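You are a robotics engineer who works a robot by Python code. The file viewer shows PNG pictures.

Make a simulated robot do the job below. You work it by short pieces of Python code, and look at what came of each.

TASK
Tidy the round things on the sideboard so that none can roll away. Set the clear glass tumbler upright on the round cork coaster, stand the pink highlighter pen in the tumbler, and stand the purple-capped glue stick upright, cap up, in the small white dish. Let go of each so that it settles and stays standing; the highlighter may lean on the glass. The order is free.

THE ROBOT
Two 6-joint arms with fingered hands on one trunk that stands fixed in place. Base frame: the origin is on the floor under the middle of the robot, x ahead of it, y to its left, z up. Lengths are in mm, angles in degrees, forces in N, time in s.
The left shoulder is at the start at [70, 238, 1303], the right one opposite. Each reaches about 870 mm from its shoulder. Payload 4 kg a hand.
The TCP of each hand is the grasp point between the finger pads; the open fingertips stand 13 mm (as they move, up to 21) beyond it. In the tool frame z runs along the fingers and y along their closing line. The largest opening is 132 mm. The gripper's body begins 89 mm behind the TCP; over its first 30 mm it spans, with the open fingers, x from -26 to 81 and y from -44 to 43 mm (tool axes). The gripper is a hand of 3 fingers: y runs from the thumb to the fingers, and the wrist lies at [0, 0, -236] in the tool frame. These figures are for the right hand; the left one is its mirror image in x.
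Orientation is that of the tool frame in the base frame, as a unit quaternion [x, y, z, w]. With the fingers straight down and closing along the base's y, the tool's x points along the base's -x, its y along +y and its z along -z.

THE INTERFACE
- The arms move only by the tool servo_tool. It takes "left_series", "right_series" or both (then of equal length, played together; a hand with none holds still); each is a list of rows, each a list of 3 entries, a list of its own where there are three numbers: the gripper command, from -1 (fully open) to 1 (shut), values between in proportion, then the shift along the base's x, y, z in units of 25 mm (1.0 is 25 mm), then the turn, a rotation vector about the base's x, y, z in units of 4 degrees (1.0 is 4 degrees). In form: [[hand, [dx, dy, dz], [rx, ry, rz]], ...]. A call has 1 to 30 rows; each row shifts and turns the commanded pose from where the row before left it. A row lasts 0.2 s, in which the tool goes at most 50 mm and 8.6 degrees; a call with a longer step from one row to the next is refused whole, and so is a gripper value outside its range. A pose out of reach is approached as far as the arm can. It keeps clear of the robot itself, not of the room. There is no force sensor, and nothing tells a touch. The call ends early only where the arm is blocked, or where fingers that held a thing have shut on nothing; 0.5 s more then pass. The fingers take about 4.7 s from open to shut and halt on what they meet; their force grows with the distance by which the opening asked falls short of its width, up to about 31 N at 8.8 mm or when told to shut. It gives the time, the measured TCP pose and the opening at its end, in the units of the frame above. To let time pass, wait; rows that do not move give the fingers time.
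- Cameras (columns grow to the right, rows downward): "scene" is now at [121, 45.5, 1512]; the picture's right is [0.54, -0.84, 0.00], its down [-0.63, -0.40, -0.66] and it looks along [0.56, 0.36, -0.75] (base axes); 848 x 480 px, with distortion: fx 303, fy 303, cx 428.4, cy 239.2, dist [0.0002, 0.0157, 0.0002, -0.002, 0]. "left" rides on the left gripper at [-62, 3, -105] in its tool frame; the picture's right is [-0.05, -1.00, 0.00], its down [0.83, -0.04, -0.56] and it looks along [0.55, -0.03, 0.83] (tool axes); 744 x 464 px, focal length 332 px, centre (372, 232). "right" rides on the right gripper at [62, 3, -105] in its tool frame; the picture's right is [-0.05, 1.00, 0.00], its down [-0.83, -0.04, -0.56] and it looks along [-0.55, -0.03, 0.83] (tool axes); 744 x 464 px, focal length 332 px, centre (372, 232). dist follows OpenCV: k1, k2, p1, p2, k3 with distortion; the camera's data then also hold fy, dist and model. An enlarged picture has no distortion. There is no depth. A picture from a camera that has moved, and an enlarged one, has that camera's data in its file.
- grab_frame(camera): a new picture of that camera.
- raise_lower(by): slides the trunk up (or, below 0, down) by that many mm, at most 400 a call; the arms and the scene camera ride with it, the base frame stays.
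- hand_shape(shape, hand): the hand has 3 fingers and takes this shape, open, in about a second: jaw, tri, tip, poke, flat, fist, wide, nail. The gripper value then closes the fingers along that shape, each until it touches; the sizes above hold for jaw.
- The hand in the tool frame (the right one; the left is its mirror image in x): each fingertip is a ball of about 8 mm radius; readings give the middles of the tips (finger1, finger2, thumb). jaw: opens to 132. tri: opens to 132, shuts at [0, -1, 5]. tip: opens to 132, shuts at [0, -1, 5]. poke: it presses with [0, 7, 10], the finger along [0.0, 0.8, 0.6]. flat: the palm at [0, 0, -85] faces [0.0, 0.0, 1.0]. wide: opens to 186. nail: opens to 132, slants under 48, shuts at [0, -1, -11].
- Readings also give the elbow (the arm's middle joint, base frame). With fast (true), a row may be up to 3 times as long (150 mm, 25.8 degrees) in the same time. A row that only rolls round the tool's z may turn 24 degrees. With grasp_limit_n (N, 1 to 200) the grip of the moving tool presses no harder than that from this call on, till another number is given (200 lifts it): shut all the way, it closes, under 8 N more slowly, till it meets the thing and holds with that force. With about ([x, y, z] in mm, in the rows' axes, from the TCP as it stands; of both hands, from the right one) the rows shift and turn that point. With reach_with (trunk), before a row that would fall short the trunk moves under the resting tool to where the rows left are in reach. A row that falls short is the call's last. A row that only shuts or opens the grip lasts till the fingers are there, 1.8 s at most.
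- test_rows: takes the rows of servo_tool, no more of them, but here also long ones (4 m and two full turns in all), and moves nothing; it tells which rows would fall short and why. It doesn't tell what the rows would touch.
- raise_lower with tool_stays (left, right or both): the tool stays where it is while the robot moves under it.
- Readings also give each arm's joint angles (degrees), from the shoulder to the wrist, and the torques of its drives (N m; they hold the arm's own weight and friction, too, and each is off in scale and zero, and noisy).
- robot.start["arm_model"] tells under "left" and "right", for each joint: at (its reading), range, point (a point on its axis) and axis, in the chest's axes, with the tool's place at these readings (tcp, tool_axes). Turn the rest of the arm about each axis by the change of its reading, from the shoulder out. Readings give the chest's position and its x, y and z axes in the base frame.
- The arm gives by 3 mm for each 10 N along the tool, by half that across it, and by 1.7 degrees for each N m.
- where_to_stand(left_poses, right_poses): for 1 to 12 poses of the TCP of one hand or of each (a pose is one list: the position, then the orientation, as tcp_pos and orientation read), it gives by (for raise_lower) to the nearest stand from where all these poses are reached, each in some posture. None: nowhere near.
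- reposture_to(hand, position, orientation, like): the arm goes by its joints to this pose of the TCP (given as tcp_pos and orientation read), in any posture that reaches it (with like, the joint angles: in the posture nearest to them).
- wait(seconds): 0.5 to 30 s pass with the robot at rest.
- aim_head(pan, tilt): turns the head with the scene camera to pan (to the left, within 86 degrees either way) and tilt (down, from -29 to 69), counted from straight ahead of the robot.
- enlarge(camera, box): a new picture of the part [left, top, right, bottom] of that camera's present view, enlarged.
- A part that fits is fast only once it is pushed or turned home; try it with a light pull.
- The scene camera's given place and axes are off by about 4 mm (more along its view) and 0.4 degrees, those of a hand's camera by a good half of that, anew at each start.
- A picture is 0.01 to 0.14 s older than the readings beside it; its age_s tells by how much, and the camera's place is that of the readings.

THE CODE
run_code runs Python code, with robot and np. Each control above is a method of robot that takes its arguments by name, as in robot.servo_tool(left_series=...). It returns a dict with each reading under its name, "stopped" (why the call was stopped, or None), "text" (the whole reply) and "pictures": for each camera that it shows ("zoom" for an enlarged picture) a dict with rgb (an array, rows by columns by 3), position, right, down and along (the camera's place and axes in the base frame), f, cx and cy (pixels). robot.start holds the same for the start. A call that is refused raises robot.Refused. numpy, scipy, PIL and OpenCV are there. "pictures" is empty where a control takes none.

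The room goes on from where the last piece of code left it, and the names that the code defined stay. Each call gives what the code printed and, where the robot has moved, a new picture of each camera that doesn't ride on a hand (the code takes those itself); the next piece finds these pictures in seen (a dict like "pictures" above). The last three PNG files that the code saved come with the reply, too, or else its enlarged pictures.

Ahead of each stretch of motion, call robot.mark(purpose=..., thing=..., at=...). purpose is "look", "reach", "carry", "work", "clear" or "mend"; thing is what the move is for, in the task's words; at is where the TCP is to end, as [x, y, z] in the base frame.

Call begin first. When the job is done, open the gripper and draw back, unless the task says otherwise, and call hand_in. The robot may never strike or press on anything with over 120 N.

Request:
begin()

```text
The code runs in /workdir/runs/start0.
time: 0.0
left_tcp_pos: [392.6, 480.4, 1199.5]
left_orientation: [-0.001, 1.0, 0.0, 0.0]
left_grip_width: 131.9
left_shape: jaw
left_fingertips: [[-12.2, 73.6, 5.0], [12.2, 73.9, 5.4], [0.2, -75.3, 4.9]]
left_joint angles: [11.1, 106.4, 0.0, 108.1, -71.1, 95.5, -72.6]
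left_joint torques: [5.49, 17.85, 1.38, -1.79, -0.08, -0.06, -0.2]
left_elbow: [80.8, 549.2, 1396.4]
right_tcp_pos: [622.5, 7.8, 1279.8]
right_orientation: [0.0, 1.0, -0.001, -0.001]
right_grip_width: 131.8
right_shape: jaw
right_fingertips: [[11.7, 73.8, 4.4], [-12.1, 74.0, 5.0], [0.7, -74.7, 4.1]]
right_joint angles: [108.4, -22.4, 0.0, 5.6, 7.5, -112.4, -65.7]
right_joint torques: [24.34, 1.6, -0.46, 5.98, -0.11, 0.16, -0.06]
right_elbow: [339.7, -117.8, 1424.7]
trunk travel left (down, up): [-748.0, 192.0]
chest position: [2.9, 1.7, 1303.0]
chest axes: [[1.0, 0.0, -0.0026], [0.0, 1.0, -0.0018], [0.0026, 0.0018, 1.0]]
head pan, tilt: [32.6, 48.2]
at 0 s; pictures: scene
```

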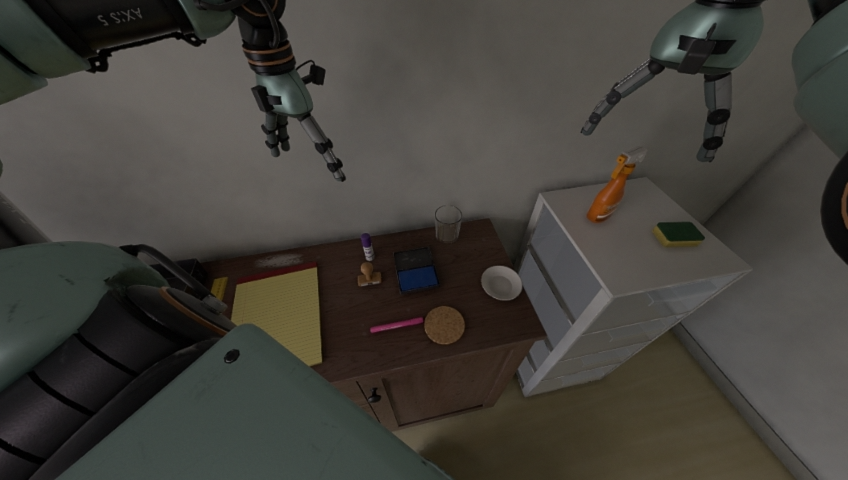

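```python
from PIL import Image
import json
print(robot.start.keys())
print(robot.start['text'])
print(robot.start['arm_model'])
def save(p,name,scale=1):
    im=Image.fromarray(np.asarray(p['rgb']).astype(np.uint8))
    if scale!=1: im=im.resize((int(im.width*scale),int(im.height*scale)),Image.LANCZOS)
    im.save(name)
S0=robot.start['pictures']['scene']
print({k:v for k,v in S0.items() if k!='rgb'})
z=robot.enlarge(camera='scene',box=[330,180,550,360])
print(z['text'])
Z0=z['pictures']['zoom']
print({k:v for k,v in Z0.items() if k!='rgb'},Z0['rgb'].shape)
save(Z0,'z0.png')
L0=robot.grab_frame(camera='left')['pictures']['left']; save(L0,'l0.png')
R0=robot.grab_frame(camera='right')['pictures']['right']; save(R0,'r0.png')
print({k:v for k,v in L0.items() if k!='rgb'})
print({k:v for k,v in R0.items() if k!='rgb'})
```

```text
dict_keys(['stopped', 'text', 'time', 'left_tcp_pos', 'left_orientation', 'left_grip_width', 'left_shape', 'left_fingertips', 'left_joint angles', 'left_joint torques', 'left_elbow', 'right_tcp_pos', 'right_orientation', 'right_grip_width', 'right_shape', 'right_fingertips', 'right_joint angles', 'right_joint torques', 'right_elbow', 'trunk travel left (down, up)', 'chest position', 'chest axes', 'head pan, tilt', 'pictures', 'arm_model'])
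time: 0.0
left_tcp_pos: [392.6, 480.4, 1199.5]
left_orientation: [-0.001, 1.0, 0.0, 0.0]
left_grip_width: 131.9
left_shape: jaw
left_fingertips: [[-12.2, 73.6, 5.0], [12.2, 73.9, 5.4], [0.2, -75.3, 4.9]]
left_joint angles: [11.1, 106.4, 0.0, 108.1, -71.1, 95.5, -72.6]
left_joint torques: [5.49, 17.85, 1.38, -1.79, -0.08, -0.06, -0.2]
left_elbow: [80.8, 549.2, 1396.4]
right_tcp_pos: [622.5, 7.8, 1279.8]
right_orientation: [0.0, 1.0, -0.001, -0.001]
right_grip_width: 131.8
right_shape: jaw
right_fingertips: [[11.7, 73.8, 4.4], [-12.1, 74.0, 5.0], [0.7, -74.7, 4.1]]
right_joint angles: [108.4, -22.4, 0.0, 5.6, 7.5, -112.4, -65.7]
right_joint torques: [24.34, 1.6, -0.46, 5.98, -0.11, 0.16, -0.06]
right_elbow: [339.7, -117.8, 1424.7]
trunk travel left (down, up): [-748.0, 192.0]
chest position: [2.9, 1.7, 1303.0]
chest axes: [[1.0, 0.0, -0.0026], [0.0, 1.0, -0.0018], [0.0026, 0.0018, 1.0]]
head pan, tilt: [32.6, 48.2]
{'left': {'at': [11.15, 106.39, 0.0, 108.12, -71.14, 95.5, -72.56], 'range': [[-66.0, 170.0], [-23.0, 147.0], [0.0, 0.0], [2.0, 144.0], [-164.0, 164.0], [-115.0, 115.0], [-172.0, 172.0]], 'point': [[66.6, 165.6, 0.9], [66.6, 235.4, 1.0], [61.3, 327.6, 27.8], [78.2, 542.7, 96.2], [181.6, 539.8, 115.9], [385.2, 475.8, 137.3], [385.4, 476.0, 82.3]], 'axis': [[0.0, -1.0, -0.0018], [0.9806, -0.0003, 0.1959], [0.0, 0.0, 0.0], [0.1879, 0.2839, -0.9403], [-0.9492, 0.2985, -0.0996], [0.2996, 0.9541, 0.0042], [-0.0048, -0.0029, 1.0]], 'slides': [False, False, False, False, False, False, False], 'tcp': [386.3, 476.5, -99.0], 'tool_axes': [[-1.0, 0.0, -0.0048], [-0.0001, 1.0, 0.0029], [0.0048, 0.0029, -1.0]]}, 'right': {'at': [108.41, -22.44, 0.0, 5.59, 7.5, -112.44, -65.71], 'range': [[-66.0, 170.0], [-23.0, 147.0], [0.0, 0.0], [2.0, 144.0], [-164.0, 164.0], [-115.0, 115.0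], [-172.0, 172.0]], 'point': [[66.6, -170.2, 0.3], [66.6, -240.0, 0.2], [150.8, -203.3, 28.6], [337.9, -117.8, 123.1], [434.8, -78.4, 134.7], [615.2, 3.0, 217.4], [615.5, 3.1, 162.4]], 'axis': [[0.0, -1.0, -0.0018], [0.3184, 0.0017, -0.948], [0.0, 0.0, 0.0], [0.3619, -0.9245, 0.1199], [0.841, 0.3793, 0.3858], [0.4113, -0.9115, -0.0005], [0.0038, 0.0023, -1.0]], 'slides': [False, False, False, False, False, False, False], 'tcp': [616.2, 3.5, -18.9], 'tool_axes': [[-1.0, 0.0001, -0.0038], [0.0001, 1.0, 0.0023], [0.0038, 0.0023, -1.0]]}}
{'position': array([ 121. ,   45.5, 1512. ]), 'right': array([ 5.389e-01, -8.423e-01,  1.000e-04]), 'down': array([-0.6295, -0.4028, -0.6645]), 'along': array([ 0.5597,  0.3581, -0.7473]), 'f': 303.0, 'cx': 428.4, 'cy': 239.2, 'fy': 303.0, 'dist': array([ 0.0002,  0.0157,  0.0002, -0.002 ,  0.    ]), 'model': 'radial', 'age_s': 0.104}
2.68 times; it has an f, cx and cy of its own
{'position': array([ 121. ,   45.5, 1512. ]), 'right': array([ 5.389e-01, -8.423e-01,  1.000e-04]), 'down': array([-0.6295, -0.4028, -0.6645]), 'along': array([ 0.5597,  0.3581, -0.7473]), 'f': 811.1, 'cx': 392.3, 'cy': 158.6, 'age_s': 0.104} (482, 848, 3)
{'position': array([ 455.1,  483.9, 1304.2]), 'right': array([ 5.280e-02, -9.986e-01,  7.000e-04]), 'down': array([-0.8306, -0.0435,  0.5551]), 'along': array([-0.5543, -0.0299, -0.8317]), 'f': 332.2, 'cx': 372.0, 'cy': 232.0, 'age_s': 0.112}
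{'position': array([ 561.3,   12.5, 1384.8]), 'right': array([ 0.0523,  0.9986, -0.0023]), 'down': array([ 0.8309, -0.0423,  0.5549]), 'along': array([ 0.554 , -0.0309, -0.8319]), 'f': 332.2, 'cx': 372.0, 'cy': 232.0, 'age_s': 0.101}
at 0 s; pictures: z0.png, l0.png, r0.png
```

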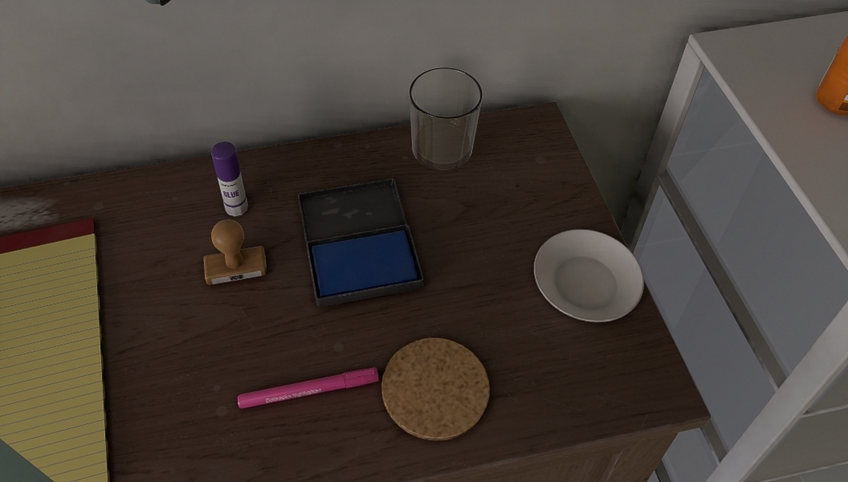

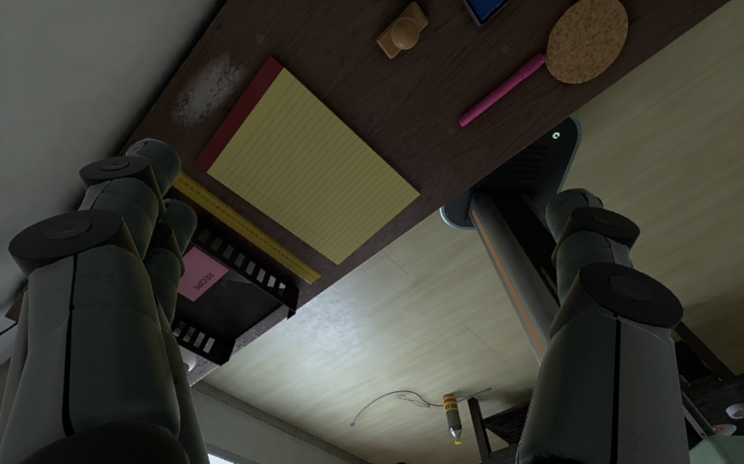

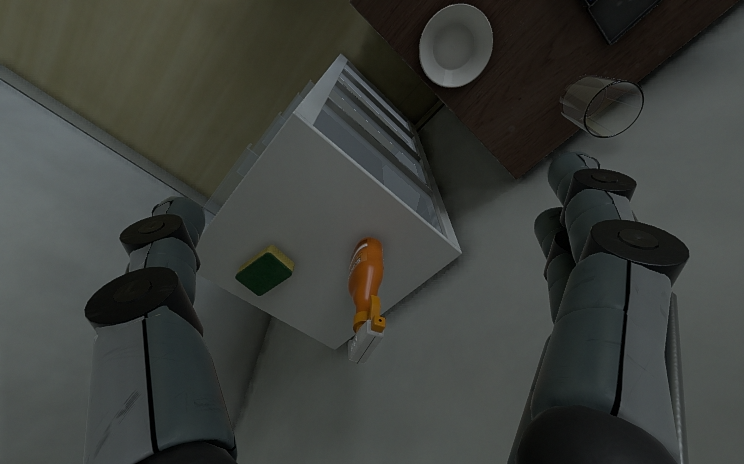

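```python
import cv2
from scipy.spatial.transform import Rotation as Rot
from scipy.optimize import least_squares
def ray(p,u,v):
    if p.get('dist') is not None:
        K=np.array([[p['f'],0,p['cx']],[0,p.get('fy',p['f']),p['cy']],[0,0,1.]])
        x,y=cv2.undistortPoints(np.array([[[u,v]]],float),K,np.asarray(p['dist'],float))[0,0]
    else:
        x=(u-p['cx'])/p['f']; y=(v-p['cy'])/p['f']
    d=x*np.asarray(p['right'])+y*np.asarray(p['down'])+np.asarray(p['along'])
    return np.asarray(p['position'],float),d/np.linalg.norm(d)
def onz(p,u,v,z):
    o,d=ray(p,u,v); return o+d*(z-o[2])/d[2]
def proj(p,X):
    X=np.atleast_2d(np.asarray(X,float))-p['position']
    x=X@p['right'];y=X@p['down'];w=X@p['along']
    x=x/w;y=y/w
    if p.get('dist') is not None:
        k1,k2,p1,p2,k3=p['dist'];r2=x*x+y*y;c=1+k1*r2+k2*r2**2+k3*r2**3
        x,y=x*c+2*p1*x*y+p2*(r2+2*x*x),y*c+p1*(r2+2*y*y)+2*p2*x*y
    return np.stack([p['cx']+p['f']*x,p['cy']+p['f']*y],1)
def tri(*obs):
    A=np.zeros((3,3));b=np.zeros(3);rs=[ray(*o) for o in obs]
    for o,d in rs:
        M=np.eye(3)-np.outer(d,d);A+=M;b+=M@o
    X=np.linalg.solve(A,b)
    return X,[round(float(np.linalg.norm(np.cross(X-o,d))),1) for o,d in rs]
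def zoom(cam,box,name=None):
    p=robot.enlarge(camera=cam,box=box)['pictures']['zoom']
    if name: save(p,name)
    return p
np.set_printoptions(precision=1,suppress=True)
ZA=zoom('scene',[360,280,480,355],'za.png')
ZLA=zoom('left',[440,0,650,135],'zla.png')
ZB=zoom('scene',[400,195,545,310],'zb.png')
```

```text
at 0 s; pictures: za.png, zla.png, zb.png
```

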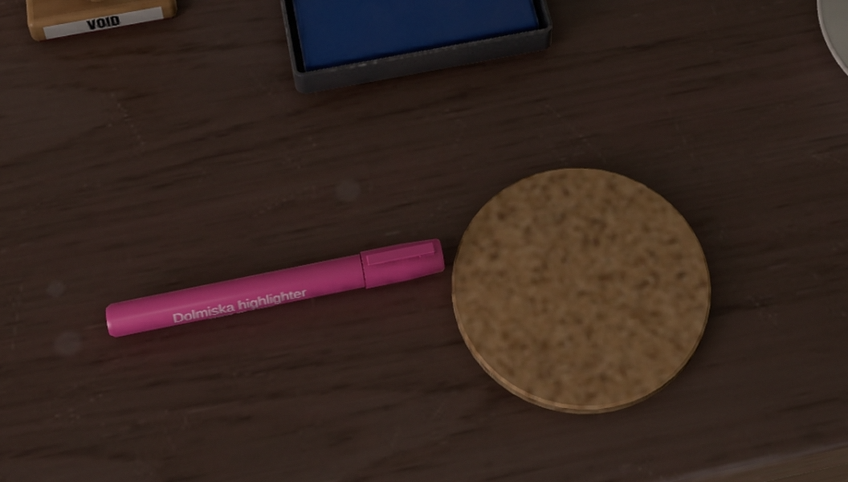

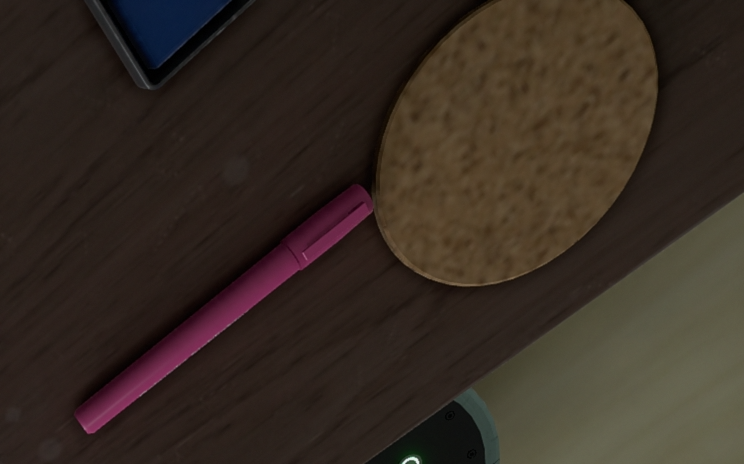

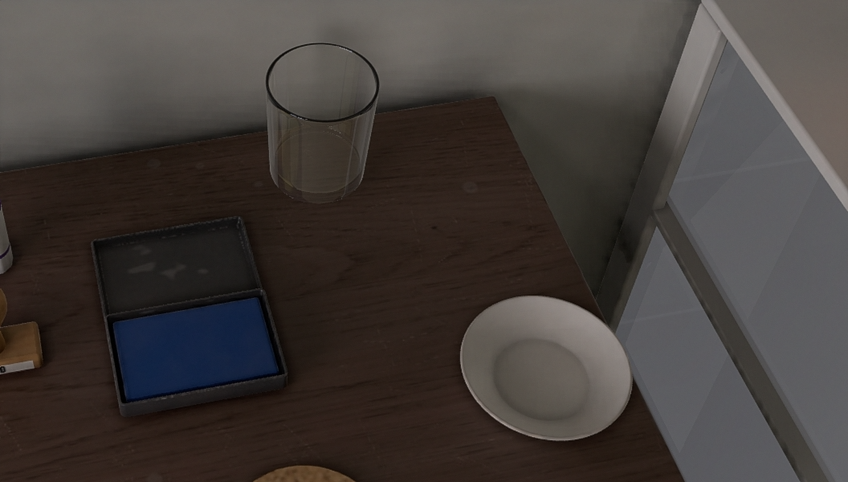

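```python
print('spot',tri((ZA,347,189),(ZLA,235,169)))
print('spot',tri((ZA,56,289),(ZLA,13,413)))
print('spot',tri((ZA,67,343),(ZLA,52,450)))
print('pen end',tri((ZA,109,320),(ZLA,85,421)))
print('cap end',tri((ZA,442,255),(ZLA,364,197)))
print('cap start',tri((ZA,363,270),(ZLA,293,254)))
print('corner',tri((ZB,494,97),(R0,517,179)))
ZRB=zoom('right',[400,0,660,190],'zrb.png')
ZG=zoom('scene',[335,225,415,295],'zg.png')
ZT=zoom('scene',[410,198,490,248],'zt.png')
```

```text
spot (array([421.4, 301.4, 794.3]), [0.5, 0.5])
spot (array([323.6, 372.8, 794.7]), [0.6, 0.6])
spot (array([308.7, 353.5, 796.5]), [0.2, 0.2])
pen end (array([323.3, 343.2, 802.3]), [0.1, 0.1])
cap end (array([415. , 250.7, 801.1]), [0.5, 0.5])
cap start (array([393.1, 272.9, 801.8]), [0.0, 0.0])
corner (array([837.4, 266.2, 808.8]), [3.5, 3.5])
at 0 s; pictures: zrb.png, zg.png, zt.png
```

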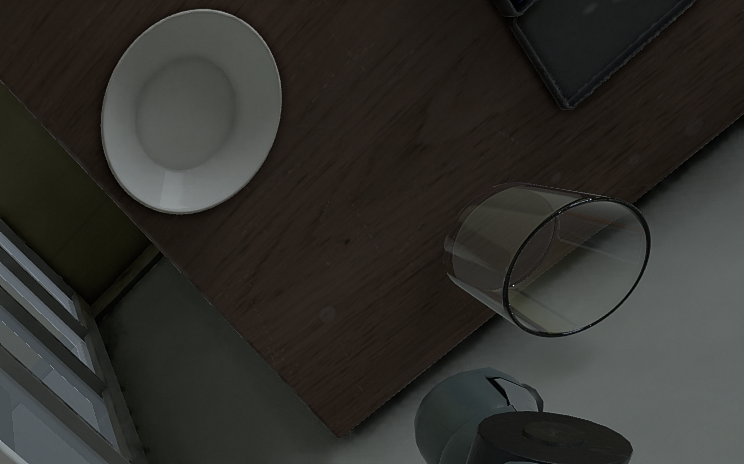

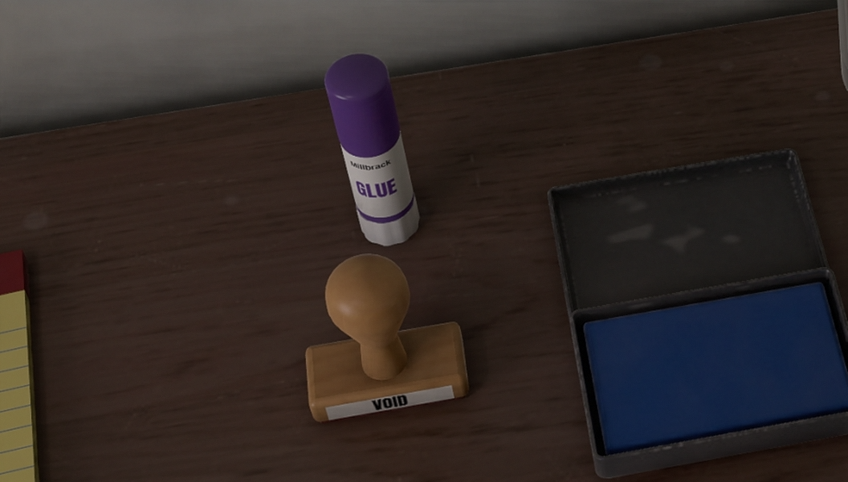

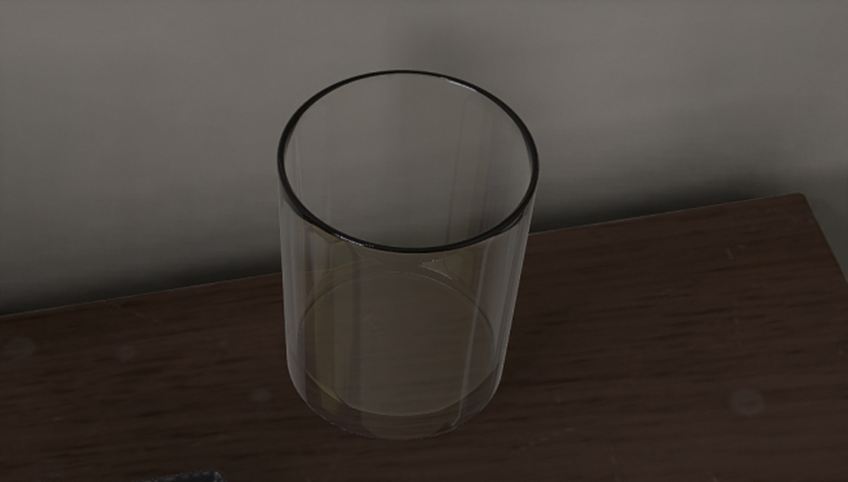

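```python
print('spot',tri((ZT,746,402),(ZRB,327,316)))
print('corner',tri((ZT,803,194),(ZRB,341,437)))
print('spot',tri((ZT,20,349),(ZRB,693,126)))
print('inkcorner',tri((ZG,793,151),(ZRB,565,108)))
def fitcircle(obs,x0,zfix=None):
    def res(x):
        z=x[2] if zfix is None else zfix
        r=[]
        for p,pts in obs:
            for u,v in pts:
                P=onz(p,u,v,z); r.append(np.hypot(P[0]-x[0],P[1]-x[1])-x[3])
        if zfix is not None: r.append(x[2]-zfix)
        return r
    s=least_squares(res,x0); return s.x,np.round(s.fun,1)
rimS=[(278,160),(405,70),(539,163),(415,253),(310,99),(500,101),(310,219),(510,223)]
rimR=[(503,290),(651,245),(600,197),(550,337),(540,225),(615,307),(520,325),(635,207)]
print('rim',fitcircle([(ZT,rimS),(ZRB,rimR)],[700,350,890,40]))
dS=[(460,355),(530,295),(633,380),(565,440),(490,415),(595,316),(478,314),(615,421)]
dR=[(101,130),(200,9),(282,95),(175,213),(135,45),(255,175),(258,33),(125,192)]
print('dish',fitcircle([(ZB,dS),(ZRB,dR)],[600,150,820,60]))
dS2=[(494,375),(535,339),(589,385),(548,420)]
dR2=[(136,120),(190,56),(237,105),(180,170)]
print('dish bottom',fitcircle([(ZB,dS2),(ZRB,dR2)],[600,150,820,60]))
cS=[(452,285),(580,168),(710,290),(585,409),(490,203),(670,203),(675,372),(495,375)]
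cL=[(379,190),(470,284),(658,70),(600,215),(420,60),(410,262),(640,150)]
print('coaster',fitcircle([(ZA,cS),(ZLA,cL)],[450,200,800,50]))
print('glue base',fitcircle([(ZG,[(361,226),(372,241),(390,245),(410,237),(419,220)])],[500,450,795,12],795))
print('tumbler base',fitcircle([(ZT,[(292,380),(330,423),(390,440),(450,428),(492,395)])],[700,350,795,30],795))
for nm,p,u,v in [('backedge',ZG,0,137),('backedge',ZG,835,10),('corner',ZT,803,194),('frontcorner',Z0,710,417),('front',Z0,380,478),('stamp',ZG,315,420),('stamp',ZG,468,395),('ink',ZG,600,478),('ink',ZA,552,42),('ink',ZG,793,155),('ink',ZG,550,190)]:
    print(nm,onz(p,u,v,795))
```

```text
spot (array([745.5, 242.4, 802.2]), [3.0, 3.0])
corner (array([836.7, 266. , 810. ]), [3.6, 3.6])
spot (array([637. , 453.3, 802. ]), [1.5, 1.5])
inkcorner (array([622.1, 365.4, 809.3]), [1.0, 1.0])
rim (array([696.3, 345.3, 896.1,  39.5]), array([-1. , -0.6,  1.5,  2. , -1.6, -0.1,  0.5,  2.5, -1.4,  2.1, -1.2,
        0.8, -2.9,  1.1, -1.8,  0. ]))
dish (array([613.7, 129. , 822.9,  54.9]), array([-3.2, -1.4,  3.8,  3.1,  0.1,  0.5, -3. ,  4.4, -4.4, -0.7,  3.4,
       -0.6, -5. ,  3.6,  1.6, -2.2]))
dish bottom (array([612.9, 128.9, 808.1,  31.2]), array([-3.6, -2.3,  3. ,  2.7, -4.3, -0.9,  4.2,  1.2]))
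coaster (array([436.4, 198.5, 798.1,  50.6]), array([ 0.4, -0. , -0.2,  0.2, -0.7,  0.2, -0.6,  0.2, -0.7,  0.5,  0.7,
        0. ,  0.7, -0.1, -0.4]))
glue base (array([-80821.2, -67681.9,    795. , 106115.8]), array([ 6. , -3. , -6.2, -2.9,  6.1,  0. ]))
tumbler base (array([704. , 348.3, 795. ,  35.3]), array([-0.2,  0.2,  0.2, -0.5,  0.3,  0. ]))
backedge [445.1 677.7 795. ]
backedge [716.8 401.4 795. ]
corner [849.3 267.  795. ]
frontcorner [547.4 -29.4 795. ]
front [336.8 196.3 795. ]
stamp [407.3 457.1 795. ]
stamp [450.1 412.4 795. ]
ink [447.6 344.  795. ]
ink [527.2 266.9 795. ]
ink [629.7 369.6 795. ]
ink [554.6 449.3 795. ]
at 0 s; pictures: none, as the robot has not moved
```

```python
AM=robot.start['arm_model']
ST=robot.start
def fk(q,side='left',st=None,full=False):
    st=st or ST
    m=AM[side];R=np.eye(3);t=np.zeros(3);pts=[]
    for i in range(7):
        a=np.array(m['axis'][i]);p=np.array(m['point'][i])
        pts.append(R@p+t)
        if np.linalg.norm(a)<.5: continue
        Ri=Rot.from_rotvec(a/np.linalg.norm(a)*np.radians(q[i]-m['at'][i])).as_matrix()
        t=R@(p-Ri@p)+t;R=R@Ri
    C=np.array(st['chest axes']).T;c=np.array(st['chest position'])
    P=C@(R@np.array(m['tcp'])+t)+c;T=C@R@np.array(m['tool_axes']).T
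    if full: return P,T,np.array([C@p+c for p in pts])
    return P,T
IDX=[0,1,3,4,5,6]
def ik(P,T,q0,side='left',st=None):
    rg=np.array(AM[side]['range'])[IDX]
    def res(x):
        q=np.zeros(7);q[IDX]=x;p,t=fk(q,side,st)
        return np.r_[p-P,200*Rot.from_matrix(t@T.T).as_rotvec()]
    s=least_squares(res,np.clip(np.array(q0,float)[IDX],rg[:,0]+.01,rg[:,1]-.01),bounds=(rg[:,0],rg[:,1]))
    q=np.zeros(7);q[IDX]=s.x
    return q,np.linalg.norm(s.fun)
def ori(head,pitch,roll=0):
    h=np.radians(head);t=np.radians(pitch)
    z=np.array([np.cos(h)*np.sin(t),np.sin(h)*np.sin(t),-np.cos(t)]);y=np.array([-np.sin(h),np.cos(h),0]);x=np.cross(y,z)
    return np.stack([x,y,z],1)@Rot.from_rotvec([0,0,np.radians(roll)]).as_matrix()
q0=np.array(ST['left_joint angles']);print(fk(q0)[0])
# glue stick
for z in (795,):
    for uv in [(361,226),(372,241),(390,245),(410,237),(419,220)]: print(onz(ZG,*uv,z))
for z in (870,880,885,890,895): print('top',onz(ZG,357,76,z),np.linalg.norm(onz(ZG,325,80,z)-onz(ZG,389,72,z)))
print('drawers',tri((S0,541,193),(R0,461,253)),tri((S0,612,296),(R0,294,113)),tri((S0,647,178),(R0,336,349)))
print('spray top',tri((S0,632,155),(R0,366,340)))
def show(nm,P,h,p,r=0,q=q0):
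    q,e=ik(np.array(P,float),ori(h,p,r),q);pts=fk(q,full=True)[2]
    print(nm,h,p,r,q,'err %.1f'%e,'elbow',pts[3],'wrist',pts[5]);return q
show('pen',[401,265,808],-45,0)
for h in (0,15,30,45):
    for p in (55,70,80): show('tumb',[698,346,920],h,p)
for h in (15,30,45):
    for p in (40,55,70): show('tumbgrasp',[698,346,860],h,p)
for h in (-45,-20,0,30):
    for p in (40,55,70): show('coaster',[436,198,865],h,p)
for h in (0,20,45):
    for p in (30,45,60): show('glue',[505,520,865],h,p)
for h in (-30,0,20):
    for p in (30,45,60): show('dish',[613,129,870],h,p)
```

```text
[ 388.8  478.  1201.9]
[493.9 506.6 795. ]
[490.1 497.2 795. ]
[492.7 489.2 795. ]
[500.7 484.7 795. ]
[510.2 487.4 795. ]
top [514.9 511.6 870. ] 26.391147768265323
top [508.7 504.3 880. ] 25.980070700223944
top [505.7 500.7 885. ] 25.774532166203016
top [502.6 497.  890. ] 25.568993632182366
top [499.5 493.4 895. ] 25.363455098161552
drawers (array([936.2, 150.2, 899.9]), [4.5, 4.5]) (array([ 682.3, -116.5,  874.4]), [4.8, 4.8]) (array([1235.6, -119.8,  875.4]), [8.8, 8.8])
spray top (array([ 912.8,  -19.1, 1106. ]), [4.8, 4.8])
pen -45 0 0 [  -2.2   11.5    0.   108.1 -164.   105.1 -130.2] err 15.1 elbow [ 87.6 300.9 988.4] wrist [ 399.  287. 1045.]
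tumb 0 55 0 [  17.4   16.5    0.    84.1 -162.    46.8  -92.3] err 0.0 elbow [ 190.2  328.4 1019.2] wrist [ 504.5  346.  1055.6]
tumb 0 70 0 [  11.4   16.1    0.    82.3 -159.2   24.1  -95.2] err 0.0 elbow [ 159.8  326.1 1007.5] wrist [ 476.   346.  1000.9]
tumb 0 80 0 [   9.9   15.     0.    77.1 -141.6    8.2 -113.9] err 0.0 elbow [ 152.3  320.3 1003.7] wrist [465.3 346.  961.1]
tumb 15 55 0 [  17.8   16.9    0.    83.9 -164.    47.8  -82. ] err 37.8 elbow [ 191.8  330.6 1020.7] wrist [ 505.9  348.9 1058.3]
tumb 15 70 0 [  12.1   15.9    0.    80.9 -164.    23.3  -86.1] err 42.9 elbow [ 163.2  324.9 1008.2] wrist [479.2 346.5 997.9]
tumb 15 80 0 [  11.    13.3    0.    73.8 -164.     3.5  -91.1] err 41.2 elbow [ 158.6  311.2 1003.1] wrist [469.5 338.  948.2]
tumb 30 55 0 [  19.2   18.     0.    83.5 -164.    51.6  -72.1] err 78.0 elbow [ 197.9  336.3 1025.4] wrist [ 511.2  356.5 1068.5]
tumb 30 70 0 [  13.3   16.8    0.    79.9 -164.    25.3  -79.8] err 90.5 elbow [ 169.1  330.1 1011.7] wrist [ 484.8  354.7 1002.7]
tumb 30 80 0 [  16.4   -1.1    0.    66.   -94.1  -30.5 -172. ] err 20.0 elbow [ 188.6  230.9 1004.4] wrist [497.4 227.8 933.1]
tumb 45 55 0 [  21.5   19.     0.    83.  -164.    58.3  -61. ] err 115.9 elbow [ 208.2  341.7 1032.4] wrist [ 519.8  364.  1085.7]
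tumb 45 70 0 [  15.1   18.6    0.    80.9 -164.    33.7  -70.7] err 136.8 elbow [ 177.6  339.5 1018. ] wrist [ 493.4  364.8 1025.3]
tumb 45 80 0 [  25.2   -6.5    0.    54.8  -94.9  -48.9 -172. ] err 12.4 elbow [ 232.   201.1 1027.8] wrist [536.9 177.9 944.8]
tumbgrasp 15 40 0 [  25.4   14.5    0.    70.2 -164.    56.3  -83.8] err 32.0 elbow [ 229.8  317.6 1036.1] wrist [ 544.8  351.4 1041.2]
tumbgrasp 15 55 0 [  17.4   14.5    0.    73.4 -164.    36.6  -85.5] err 36.9 elbow [ 191.   317.4 1016.3] wrist [505.8 347.  994.8]
tumbgrasp 15 70 0 [  13.5   12.4    0.    67.7 -164.    10.6  -90.3] err 37.6 elbow [ 171.9  306.2 1006.1] wrist [478.3 337.9 931.9]
tumbgrasp 30 40 0 [  26.4   15.2    0.    69.4 -164.    58.4  -71.9] err 63.7 elbow [ 233.8  321.4 1039.7] wrist [ 548.5  357.8 1046.4]
tumbgrasp 30 55 0 [  18.7   15.4    0.    72.6 -164.    39.3  -75.9] err 77.7 elbow [ 196.7  322.4 1020.3] wrist [ 511.4  355.  1001.6]
tumbgrasp 30 70 0 [  15.2   12.5    0.    63.6 -164.     7.4  -85.6] err 85.1 elbow [ 180.3  306.7 1009.3] wrist [482.9 342.9 922.4]
tumbgrasp 45 40 0 [  28.4   15.8    0.    67.8 -164.    62.4  -59.4] err 93.5 elbow [ 242.5  324.5 1046.4] wrist [ 556.7  364.4 1055.9]
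tumbgrasp 45 55 0 [  20.8   16.5    0.    72.1 -164.    45.8  -64.8] err 116.6 elbow [ 206.6  328.2 1026.7] wrist [ 521.4  363.7 1017.8]
tumbgrasp 45 70 0 [  17.2   12.9    0.    60.  -164.     6.6  -80.2] err 132.6 elbow [ 190.3  308.6 1013.7] wrist [489.8 349.5 918.7]
coaster -45 40 0 [ -15.6   21.     0.   119.6 -136.4   69.1 -126.4] err 0.0 elbow [  17.6  352.  1007.2] wrist [ 328.7  305.4 1046. ]
coaster -45 55 0 [ -22.6   27.1    0.   114.9 -116.5   47.1 -139.7] err 0.0 elbow [ -12.7  383.2 1028.6] wrist [ 299.2  334.9 1000.6]
coaster -45 70 0 [ -25.1   26.7    0.   105.9  -84.5   37.5 -171.5] err 0.0 elbow [ -25.   381.  1031.4] wrist [279.1 355.1 945.8]
coaster -20 40 0 [ -21.4    4.6    0.   126.2 -163.6   66.4 -108.2] err 0.0 elbow [-19.2 263.1 995. ] wrist [ 293.3  250.  1046. ]
coaster -20 55 0 [ -29.7    9.     0.   123.1 -153.    40.5 -113.6] err 0.0 elbow [ -61.6  287.2 1013.7] wrist [ 254.1  264.2 1000.6]
coaster -20 70 0 [ -33.4    9.9    0.   114.9 -119.6   18.9 -146. ] err 0.0 elbow [ -79.4  292.2 1023.3] wrist [227.4 274.  945.8]
coaster 0 40 0 [ -22.9    7.1    0.   126.3 -164.    62.7  -90.9] err 40.8 elbow [-26.9 276.8 998.8] wrist [ 286.4  256.6 1041.8]
coaster 0 55 0 [ -33.4   -2.     0.   121.9 -164.    30.8 -105.6] err 31.7 elbow [ -82.   225.8 1019.6] wrist [232.6 230.8 981.5]
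coaster 0 70 0 [ -35.9  -10.8    0.   116.  -164.    10.8 -116.1] err 0.2 elbow [ -90.7  177.3 1030.7] wrist [213.9 198.1 945.7]
coaster 30 40 0 [ -18.9   12.1    0.   126.9 -164.    72.6  -60.9] err 101.6 elbow [ -3.5 304.2 997.1] wrist [ 304.5  269.5 1063.1]
coaster 30 55 0 [ -40.9  -23.     0.   115.  -164.     2.  -114.6] err 90.6 elbow [-101.   112.  1060.7] wrist [188.8 153.5 939.4]
coaster 30 70 0 [ -31.9  -23.     0.   105.9 -111.1  -15.6 -172. ] err 39.2 elbow [ -61.2  112.  1037.2] wrist [231.3 134.5 917.4]
glue 0 30 0 [  -7.8   56.3    0.    91.9 -124.9   53.3  -88. ] err 0.0 elbow [  75.   503.9 1123.3] wrist [ 386.9  520.  1069.7]
glue 0 45 0 [ -20.6   60.6    0.    94.7 -127.5   27.   -81. ] err 0.0 elbow [  42.1  516.4 1145.6] wrist [ 337.9  520.  1032.1]
glue 0 60 0 [ -25.5   56.1    0.    91.8 -138.7    5.7  -75.1] err 0.0 elbow [  19.7  503.3 1129.3] wrist [300.4 520.  983.2]
glue 20 30 0 [  -5.9   50.6    0.    96.6 -143.7   61.5  -61.1] err 0.0 elbow [  78.4  484.7 1097.9] wrist [ 394.   479.6 1069.7]
glue 20 45 0 [ -16.8   51.6    0.   101.3 -160.5   43.2  -45.9] err 0.0 elbow [  40.5  488.2 1104.1] wrist [ 348.   462.8 1032.1]
glue 20 60 0 [ -19.8   51.9    0.    96.8 -164.    26.7  -43.5] err 33.4 elbow [  30.8  489.5 1107.4] wrist [ 330.5  483.6 1004.5]
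glue 45 30 0 [   1.3   39.5    0.    96.7 -163.1   76.9  -39.3] err 0.0 elbow [ 104.9  441.2 1056.9] wrist [ 421.5  436.4 1069.6]
glue 45 45 0 [  -8.    45.6    0.   101.5 -164.    63.7  -32.1] err 32.7 elbow [  67.8  466.  1077.1] wrist [ 383.1  441.9 1056.5]
glue 45 60 0 [ -12.9   50.3    0.   102.1 -164.    53.7  -28.9] err 73.7 elbow [  53.1  483.8 1097.2] wrist [ 365.1  455.5 1050. ]
dish -30 30 0 [  19.    -3.7    0.    86.9 -164.    79.8 -120. ] err 18.2 elbow [ 202.1  216.4 1010.8] wrist [ 513.7  213.3 1068.6]
dish -30 45 0 [  10.    -4.2    0.    93.3 -161.    64.4 -122.9] err 0.0 elbow [154.4 213.5 993.8] wrist [ 468.3  212.6 1037.1]
dish -30 60 0 [   3.5   -1.     0.    92.4 -143.9   46.  -133.8] err 0.0 elbow [119.  231.7 985.4] wrist [435.8 231.4 988.2]
dish 0 30 0 [  16.2   -2.4    0.    89.5 -164.    75.6  -94.6] err 65.8 elbow [ 187.6  223.6 1004.2] wrist [ 499.4  222.2 1060.9]
dish 0 45 0 [   5.4   -4.5    0.    95.1 -164.    54.  -102.2] err 60.3 elbow [129.2 212.1 988.1] wrist [ 444.8  211.9 1016. ]
dish 0 60 0 [  -2.7   -9.8    0.    93.2 -164.    27.  -112.9] err 44.0 elbow [ 84.3 182.8 986.4] wrist [400.  180.6 959.2]
dish 20 30 0 [ -47.7  147.     0.   116.3 -164.     3.1   60.7] err 238.7 elbow [ 288.4  411.6 1462.3] wrist [ 417.5  350.  1179.5]
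dish 20 45 0 [   4.9   -3.1    0.    94.9 -164.    52.6  -87.6] err 107.3 elbow [126.7 219.8 987.1] wrist [ 442.6  219.6 1011.6]
dish 20 60 0 [  -6.   -13.9    0.    87.4 -164.     6.8 -111.3] err 96.3 elbow [ 66.9 160.2 990.8] wrist [374.5 149.5 915.5]
at 0 s; pictures: none, as the robot has not moved
```

```python
def bright(p,name,g=0.6,scale=1):
    a=(255*(np.asarray(p['rgb'])/255.)**g).astype(np.uint8);save({'rgb':a},name,scale)
ZF=zoom('scene',[230,50,380,190]);bright(ZF,'zf.png')
ZF2=zoom('scene',[570,60,750,170]);bright(ZF2,'zf2.png')
ZW=zoom('right',[380,70,540,190]);bright(ZW,'zw.png',.5)
```

```text
at 0 s; pictures: zf.png, zf2.png, zw.png
```

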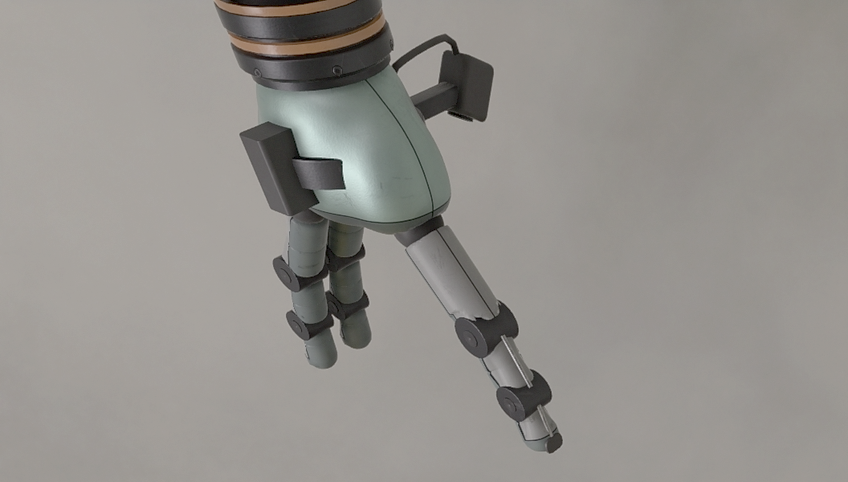

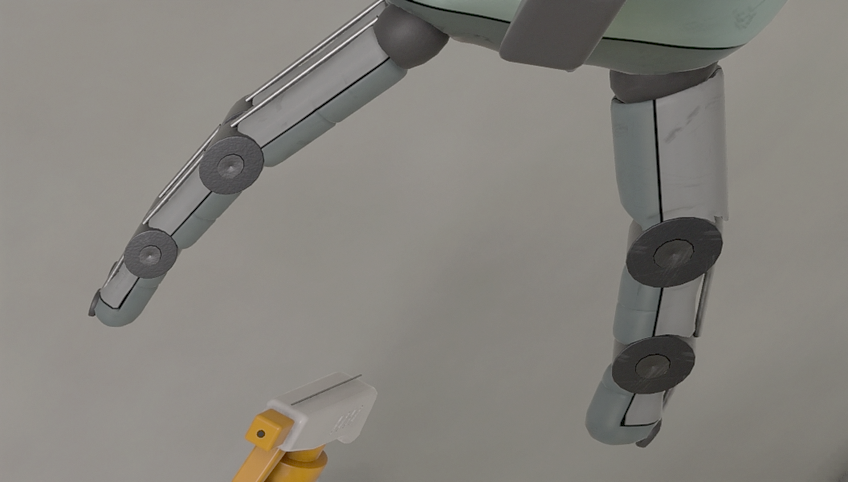

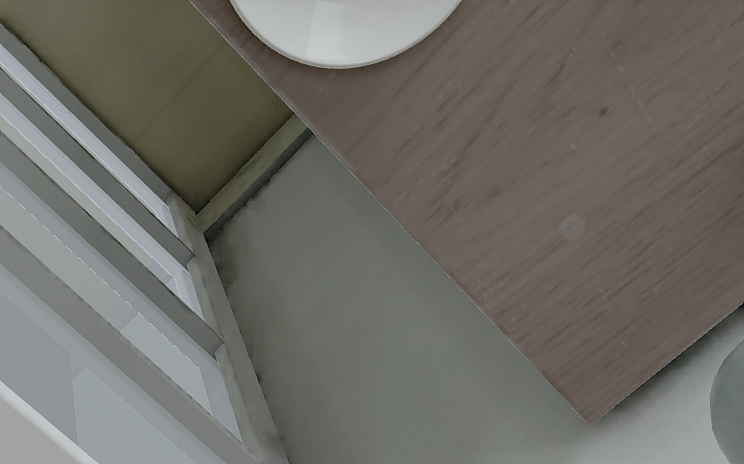

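```python
N=np.array([-0.713,-0.701,0]);
C0=onz(ZW,590,423,795);print('corner by right',C0)
for nm,u,v,z in [('floor',196,215,0),('floor',293,114,0),('skirt top front',203,232,80),('skirt top front',306,127,80),('skirt top back',208,240,80),('skirt top back',313,134,80)]:
    P=onz(ZW,u,v,z);print(nm,P,(P-C0)@N)
# small bundle adjustment with priors
def corr(p,d):
    q=dict(p);B=np.stack([p['right'],p['down'],p['along']],1)
    q['position']=p['position']+B@d[:3];B2=B@Rot.from_rotvec(np.radians(d[3:6])).as_matrix()
    q['right'],q['down'],q['along']=B2.T;return q
PTS=[(0,[('s',ZA,347,189),('l',ZLA,235,169)]),(0,[('s',ZA,56,289),('l',ZLA,13,413)]),(0,[('s',ZA,67,343),('l',ZLA,52,450)]),
(7,[('s',ZA,109,320),('l',ZLA,85,421)]),(7,[('s',ZA,363,270),('l',ZLA,293,254)]),
(0,[('s',ZT,746,402),('r',ZW,572,227)]),(0,[('s',ZT,803,194),('r',ZW,590,423)]),(0,[('s',ZT,20,349),('r',ZRB,693,126)]),(None,[('s',ZG,793,151),('r',ZRB,565,108)])]
def bundle(PTS):
    n=len(PTS)
    x0=np.r_[np.zeros(18),795,np.concatenate([tri(*[o[1:] for o in ob])[0] for h,ob in PTS])]
    def res(x):
        D={'s':x[:6],'l':x[6:12],'r':x[12:18]}
        r=list(x[:6]/[2.5,2.5,4,.25,.25,.25])+list(x[6:12]/[1.5,1.5,2.3,.15,.15,.15])+list(x[12:18]/[1.5,1.5,2.3,.15,.15,.15])
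        for i,(h,ob) in enumerate(PTS):
            X=x[19+3*i:22+3*i]
            if h is not None: r.append((X[2]-x[18]-h)/.5)
            for c,p,u,v in ob:
                o,d=ray(corr(p,D[c]),u,v);r+=list(np.cross(X-o,d)/.5)
        return np.array(r)
    s=least_squares(res,x0);x=s.x
    cov=np.linalg.inv(s.jac.T@s.jac)
    print('table',x[18],'+-',np.sqrt(cov[18,18]),'chi2',2*s.cost)
    return {'s':x[:6],'l':x[6:12],'r':x[12:18]},x[18],x[19:].reshape(-1,3)
D,ZTAB,XS=bundle(PTS);print({k:np.round(v,2).tolist() for k,v in D.items()});print(XS)
cs=lambda p:corr(p,D['s']);cl=lambda p:corr(p,D['l']);cr=lambda p:corr(p,D['r'])
print('rim',fitcircle([(cs(ZT),rimS),(cr(ZRB),rimR)],[700,350,890,40]))
print('dish',fitcircle([(cs(ZB),dS),(cr(ZRB),dR)],[600,150,820,60]))
print('dish bottom',fitcircle([(cs(ZB),dS2),(cr(ZRB),dR2)],[600,150,820,60]))
print('coaster',fitcircle([(cs(ZA),cS),(cl(ZLA),cL)],[450,200,800,50]))
print('tumbler base',fitcircle([(cs(ZT),[(292,380),(330,423),(390,440),(450,428),(492,395)])],[700,350,795,30],ZTAB))
print('glue base',fitcircle([(cs(ZG),[(361,226),(372,241),(390,245),(410,237),(419,220)])],[502,497,795,12],ZTAB))
```

```text
corner by right [846.5 275.  795. ]
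floor [965.2 163.8   0. ] -6.773493763186662
floor [867.8 261.    0. ] -5.4075472763891845
skirt top front [959.4 162.5  80. ] -1.643036431241115
skirt top front [862.8 260.   80. ] -1.0724408639262917
skirt top back [967.8 167.7  80. ] -11.309714608675183
skirt top back [869.6 267.2  80. ] -11.036322019603237
table 797.9132554866316 +- 3.6305620585197387 chi2 15.476802013124502
{'s': [-0.03, 0.14, 4.74, 0.08, -0.29, -0.26], 'l': [-0.27, 0.17, 0.96, -0.02, -0.05, 0.02], 'r': [-0.48, 0.49, -1.42, 0.05, -0.05, 0.1]}
[[420.4 303.6 797.9]
 [323.2 374.2 797.7]
 [308.4 355.  798.2]
 [323.  344.8 804.9]
 [392.5 275.2 805. ]
 [746.8 246.9 798. ]
 [845.2 273.1 798. ]
 [637.9 458.9 797.8]
 [622.9 370.2 805.4]]
rim (array([698.5, 351. , 891.4,  39.8]), array([-0.1,  0.7,  0.1,  0.4,  0.1, -0.2,  0.2,  0.5,  0.5,  0.6, -0.4,
        0.3, -0.8, -0.8, -1. , -0.4]))
dish (array([614. , 132. , 822.5,  54.8]), array([-1.1,  0.2,  1.3,  1.1,  0.2, -0. , -0.5,  1.7, -1.2,  0. ,  0.7,
       -0.9, -2.3,  1. ,  0.3, -0.5]))
dish bottom (array([613.2, 131.9, 807.7,  31. ]), array([-1.5, -0.7,  0.6,  0.9, -1.2, -0.1,  1.5,  0.5]))
coaster (array([435.4, 201.8, 802. ,  50.1]), array([ 0.4, -0. , -0.3,  0.2, -0.7,  0.1, -0.6,  0.3, -0.8,  0.4,  0.8,
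        0. ,  0.8, -0.2, -0.4]))
tumbler base (array([700.5, 352.5, 797.9,  35. ]), array([-0.2,  0.2,  0.2, -0.5,  0.3,  0. ]))
glue base (array([499.6, 498.9, 797.9,  12.5]), array([ 0.1, -0.2,  0.1,  0.1, -0.1,  0. ]))
at 0 s; pictures: none, as the robot has not moved
```

```python
print('tumbler floor')
for z in (806,810,814,818): print(z,fitcircle([(cs(ZT),[(299,345),(494,345),(395,415),(400,271),(330,396),(465,395),(335,287),(465,292)])],[700,350,795,30],z))
for z in (880,885,890,895): print('top',onz(cs(ZG),357,76,z))
print('knob',tri((cs(ZG),367,296),(cl(L0),405,33)))
def stz(dz):
    s=dict(ST);s['chest position']=np.array(ST['chest position'])+[0,0,dz];return s
def show(nm,P,T,q=None,dz=0):
    q=[0,20,0,95,-140,50,-100] if q is None else q
    q,e=ik(np.array(P,float)-[3.8,2.4,-2.4],T,q,st=stz(dz));pts=fk(q,st=stz(dz),full=True)[2]
    print(nm,q,'err %.1f'%e,'elbow',pts[3],'wrist',pts[5]);return q
RX=lambda a:Rot.from_rotvec([np.radians(a),0,0]).as_matrix()
for dz in (0,-60):
    print('dz',dz)
    for h in (0,-10,-20):
        for p in (50,60,70): show(f'glue {h} {p}',[500,499,865],ori(h,p),dz=dz)
    for h in (-25,-35):
        for p in (50,60,70): show(f'dish {h} {p}',[614,132,872],ori(h,p),dz=dz)
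    for a in (4,5,6,7): show(f'pen {a}',[401,267,815],RX(-a)@ori(-45,0),dz=dz)
    for h in (0,-10,-20):
        for p,r in ((84,15),(78,10),(75,0)): show(f'ins {h} {p} {r}',[722,320,920],ori(h,p,r),dz=dz)
    for h in (-5,0,3):
        for p in (55,65,72): show(f'tumb {h} {p}',[699,351,865],ori(h,p),dz=dz)
    for h in (-15,-25):
        for p in (55,65,72): show(f'coaster {h} {p}',[435,202,870],ori(h,p),dz=dz)
```

```text
0.    72.   -99.7   14.4 -172. ] err 12.4 elbow [ 174.1  319.6 1010.3] wrist [485.9 351.8 963.6]
ins -10 78 10 [  15.    15.7    0.    72.1 -109.    17.6 -157.7] err 0.0 elbow [ 178.3  323.9 1013.1] wrist [490.6 357.8 971.6]
ins -10 75 0 [  15.3   15.9    0.    73.8 -121.2   20.5 -135.3] err 0.0 elbow [ 179.7  325.3 1014. ] wrist [493.4 357.3 983.6]
ins -20 84 15 [  16.    18.7    0.    71.   -96.7   25.  -172. ] err 26.0 elbow [ 182.   340.1 1019.9] wrist [493.6 382.2 980.3]
ins -20 78 10 [  18.    19.5    0.    67.4  -93.2   28.3 -172. ] err 5.0 elbow [ 191.1  344.1 1025.2] wrist [500.5 393.7 978. ]
ins -20 75 0 [  18.6   19.8    0.    67.5  -97.3   29.7 -158.3] err 0.0 elbow [ 193.9  345.6 1027. ] wrist [503.7 395.7 983.6]
tumb -5 55 [  17.    17.2    0.    74.5 -150.9   38.3 -105.5] err 0.0 elbow [ 187.7  332.1 1019.4] wrist [ 502.4  365.5 1003. ]
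tumb -5 65 [  13.5   17.1    0.    72.7 -140.5   24.  -115.3] err 0.0 elbow [ 170.3  331.4 1012.6] wrist [481.9 367.3 967.3]
tumb -5 72 [  12.4   16.6    0.    69.3 -119.7   14.9 -136.4] err 0.0 elbow [ 164.7  328.6 1009.8] wrist [471.3 368.3 940.5]
tumb 0 55 [  16.5   15.2    0.    76.  -160.6   38.1  -95.9] err 0.0 elbow [ 186.2  321.1 1015.4] wrist [ 501.7  348.6 1003. ]
tumb 0 65 [  13.    14.9    0.    74.3 -156.3   23.1 -100.2] err 0.0 elbow [ 168.2  319.4 1008.2] wrist [481.1 348.6 967.3]
tumb 0 72 [  11.7   14.3    0.    71.1 -144.7   12.3 -112.1] err 0.0 elbow [ 162.   316.4 1005.4] wrist [470.5 348.6 940.5]
tumb 3 55 [  16.5   14.5    0.    76.3 -164.    38.1  -91.9] err 3.5 elbow [ 186.1  317.4 1014.3] wrist [ 501.7  343.3 1002.7]
tumb 3 65 [  12.9   13.7    0.    74.8 -164.    23.1  -92.6] err 1.8 elbow [ 168.   313.4 1006.6] wrist [481.3 339.8 967. ]
tumb 3 72 [  11.6   12.9    0.    71.8 -162.6   11.9  -94.9] err 0.0 elbow [ 161.5  308.6 1003.3] wrist [470.8 336.9 940.5]
coaster -15 55 [ -31.6    4.5    0.   125.7 -160.6   40.7 -109.1] err 0.0 elbow [ -72.3  262.2 1015.5] wrist [ 244.3  249.7 1008. ]
coaster -15 65 [ -34.8    5.6    0.   120.8 -147.4   24.  -121.1] err 0.0 elbow [ -87.9  268.3 1024.3] wrist [224.4 255.1 972.3]
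coaster -15 72 [ -35.6    5.7    0.   116.3 -121.8   14.8 -146.4] err 0.0 elbow [ -91.9  269.1 1026.7] wrist [214.1 257.8 945.4]
coaster -25 55 [ -29.8   15.1    0.   123.9 -146.    41.1 -115.7] err 0.0 elbow [ -58.4  320.9 1020.1] wrist [ 255.8  281.4 1008. ]
coaster -25 65 [ -32.9   15.8    0.   118.9 -128.7   26.1 -132.6] err 0.0 elbow [ -72.9  324.6 1028.2] wrist [237.1 290.2 972.3]
coaster -25 72 [ -33.6   15.3    0.   114.2 -102.8   19.8 -158.9] err 0.0 elbow [ -76.8  321.6 1029.4] wrist [227.6 294.7 945.4]
dz -60
glue 0 50 [ -36.    82.7    0.   106.7 -164.    18.2  -22.6] err 10.7 elbow [  69.8  555.  1192.9] wrist [ 326.   493.7 1016.8]
glue 0 60 [ -30.8   70.6    0.   102.  -164.    11.1  -35. ] err 25.6 elbow [  40.8  539.5 1136.9] wrist [317.3 505.4 985.9]
glue 0 70 [ -38.6   68.3    0.   102.9  -71.9  -18.2 -131.7] err 0.0 elbow [  19.1  535.1 1132.4] wrist [274.2 496.7 948.3]
glue -10 50 [ -40.1   87.9    0.   100.7 -164.     3.   -24.5] err 11.0 elbow [  84.8  557.4 1215.2] wrist [ 326.8  528.1 1012.7]
glue -10 60 [ -49.1   90.     0.   100.   -87.6  -18.8 -100.5] err 3.2 elbow [  89.1  557.6 1220.9] wrist [296.  532.2 982.2]
glue -10 70 [ -38.6   71.3    0.    96.5 -121.3  -16.4  -83.2] err 0.0 elbow [  28.8  540.7 1144.5] wrist [277.5 535.2 948.3]
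glue -20 50 [ -38.1   87.     0.    94.8  -23.5   11.6 -172. ] err 6.2 elbow [  82.7  557.2 1211.8] wrist [ 331.9  560.4 1016.1]
glue -20 60 [ -53.7   96.2    0.    93.4 -117.4  -26.   -70.7] err 0.0 elbow [ 115.3  555.7 1240. ] wrist [303.9 566.6 985.6]
glue -20 70 [ -34.9   70.7    0.    89.5 -164.   -23.2  -44.6] err 2.6 elbow [  33.4  539.7 1139.5] wrist [285.5 570.5 950.1]
dish -25 50 [   8.1   -6.     0.   104.6 -164.    67.3 -116.9] err 2.0 elbow [143.8 203.6 932. ] wrist [ 446.6  208.9 1025.5]
dish -25 60 [   2.8   -4.5    0.   104.8 -156.4   53.9 -121.4] err 0.0 elbow [115.1 212.1 925.7] wrist [424.8 216.1 992.6]
dish -25 70 [  -1.    -2.8    0.   102.3 -143.8   40.2 -131.1] err 0.0 elbow [ 93.8 221.7 922.8] wrist [409.  223.5 955.3]
dish -35 50 [  10.8   -0.7    0.   101.5 -152.9   70.4 -124.4] err 0.0 elbow [158.8 233.  934.1] wrist [ 462.   233.5 1026.3]
dish -35 60 [   5.9    2.     0.   101.3 -142.4   57.8 -129.9] err 0.0 elbow [132.4 248.1 927.9] wrist [442.6 247.  992.6]
dish -35 70 [   2.4    3.7    0.    98.5 -128.4   45.8 -140.7] err 0.0 elbow [112.9 258.1 925.1] wrist [428.4 257.  955.3]
pen 4 [  -0.1   14.1    0.   118.  -159.1  115.  -125.4] err 6.1 elbow [ 99.  315.4 932.5] wrist [ 391.7  285.7 1050.2]
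pen 5 [   0.2   14.9    0.   117.7 -157.3  115.  -124.6] err 4.5 elbow [100.3 319.7 933.8] wrist [ 393.2  288.7 1050.7]
pen 6 [   0.4   15.6    0.   117.4 -155.5  115.  -124. ] err 2.9 elbow [101.5 323.6 935. ] wrist [ 394.7  291.6 1051.1]
pen 7 [   0.6   16.3    0.   117.  -153.9  115.  -123.4] err 1.2 elbow [102.9 327.1 936.1] wrist [ 396.2  294.4 1051.4]
ins 0 84 15 [  12.5   12.     0.    83.2 -161.4   12.  -111.8] err 0.0 elbow [166.6 303.8 943.8] wrist [483.2 317.6 947.2]
ins 0 78 10 [  13.5   12.8    0.    86.2 -164.    21.8 -103.3] err 1.4 elbow [171.5 308.3 946.5] wrist [487.2 319.5 971.3]
ins 0 75 0 [  14.2   13.2    0.    87.3 -164.    26.6  -92.8] err 2.4 elbow [175.3 310.6 948.4] wrist [490.1 320.9 983.2]
ins -10 84 15 [  13.7   17.4    0.    79.9 -110.7   16.4 -157.6] err 0.0 elbow [171.  333.1 953.4] wrist [486.8 358.5 947.1]
ins -10 78 10 [  14.5   18.1    0.    83.1 -131.    23.3 -131.7] err 0.0 elbow [174.8 336.9 956. ] wrist [490.6 357.8 971.6]
ins -10 75 0 [  15.2   18.4    0.    84.3 -136.6   27.4 -115.9] err 0.0 elbow [178.2 338.1 957.7] wrist [493.4 357.3 983.6]
ins -20 84 15 [  16.3   21.6    0.    75.9  -92.9   26.6 -172. ] err 6.4 elbow [181.9 355.2 965.8] wrist [496.2 394.1 955.1]
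ins -20 78 10 [  17.3   22.3    0.    77.2 -103.9   30.3 -156.2] err 0.0 elbow [186.4 359.1 969.4] wrist [501.  396.7 971.6]
ins -20 75 0 [  17.9   22.6    0.    78.5 -111.    32.9 -139. ] err 0.0 elbow [189.1 360.4 971.1] wrist [503.7 395.7 983.6]
tumb -5 55 [  17.4   19.7    0.    84.3 -153.1   47.6  -99.2] err 0.0 elbow [188.5 345.  964.4] wrist [ 502.4  365.5 1003. ]
tumb -5 65 [  12.9   19.8    0.    83.9 -148.6   32.8 -103. ] err 0.0 elbow [165.9 345.8 956.2] wrist [481.9 367.3 967.3]
tumb -5 72 [  10.8   19.4    0.    81.8 -141.3   22.4 -110.7] err 0.0 elbow [155.6 343.4 952. ] wrist [471.3 368.2 940.5]
tumb 0 55 [  17.1   17.3    0.    85.7 -161.5   48.   -91.7] err 0.0 elbow [188.1 332.7 959.8] wrist [ 501.7  348.6 1003. ]
tumb 0 65 [  12.5   17.3    0.    85.4 -160.7   33.1  -92.5] err 0.0 elbow [165.  332.3 951.1] wrist [481.1 348.6 967.3]
tumb 0 72 [  10.4   16.8    0.    83.4 -158.6   22.1  -95.1] err 0.0 elbow [154.2 329.6 946.9] wrist [470.5 348.6 940.5]
tumb 3 55 [  17.1   16.7    0.    86.  -164.    48.2  -88.7] err 4.2 elbow [188.3 329.5 958.8] wrist [ 501.7  344.4 1003. ]
tumb 3 65 [  12.5   16.6    0.    85.6 -164.    33.3  -89. ] err 4.9 elbow [165.3 328.8 950.1] wrist [481.3 344.2 967.2]
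tumb 3 72 [  10.4   15.9    0.    83.5 -164.    22.1  -89.9] err 4.6 elbow [154.5 325.2 945.7] wrist [470.9 343.  939.9]
coaster -15 55 [ -30.6    6.3    0.   136.  -163.5   51.1 -102.8] err 0.0 elbow [-67.2 272.4 954.1] wrist [ 244.3  249.7 1008. ]
coaster -15 65 [ -35.7    7.8    0.   132.1 -157.1   32.5 -108.2] err 0.0 elbow [-91.4 280.9 968.1] wrist [224.4 255.1 972.3]
coaster -15 72 [ -37.6    8.     0.   128.1 -145.7   20.8 -119.6] err 0.0 elbow [-100.6  281.5  973.7] wrist [214.1 257.8 945.5]
coaster -25 55 [ -29.2   21.1    0.   134.  -150.1   48.4 -103.3] err 0.0 elbow [-50.3 352.7 967.9] wrist [ 255.8  281.4 1008. ]
coaster -25 65 [ -34.1   22.1    0.   130.  -141.9   30.5 -112. ] err 0.0 elbow [-72.3 357.8 980.8] wrist [237.1 290.1 972.3]
coaster -25 72 [ -35.9   21.1    0.   126.  -126.1   20.5 -129.1] err 0.0 elbow [-81.6 352.7 983.7] wrist [227.6 294.6 945.5]
at 0 s; pictures: none, as the robot has not moved
```

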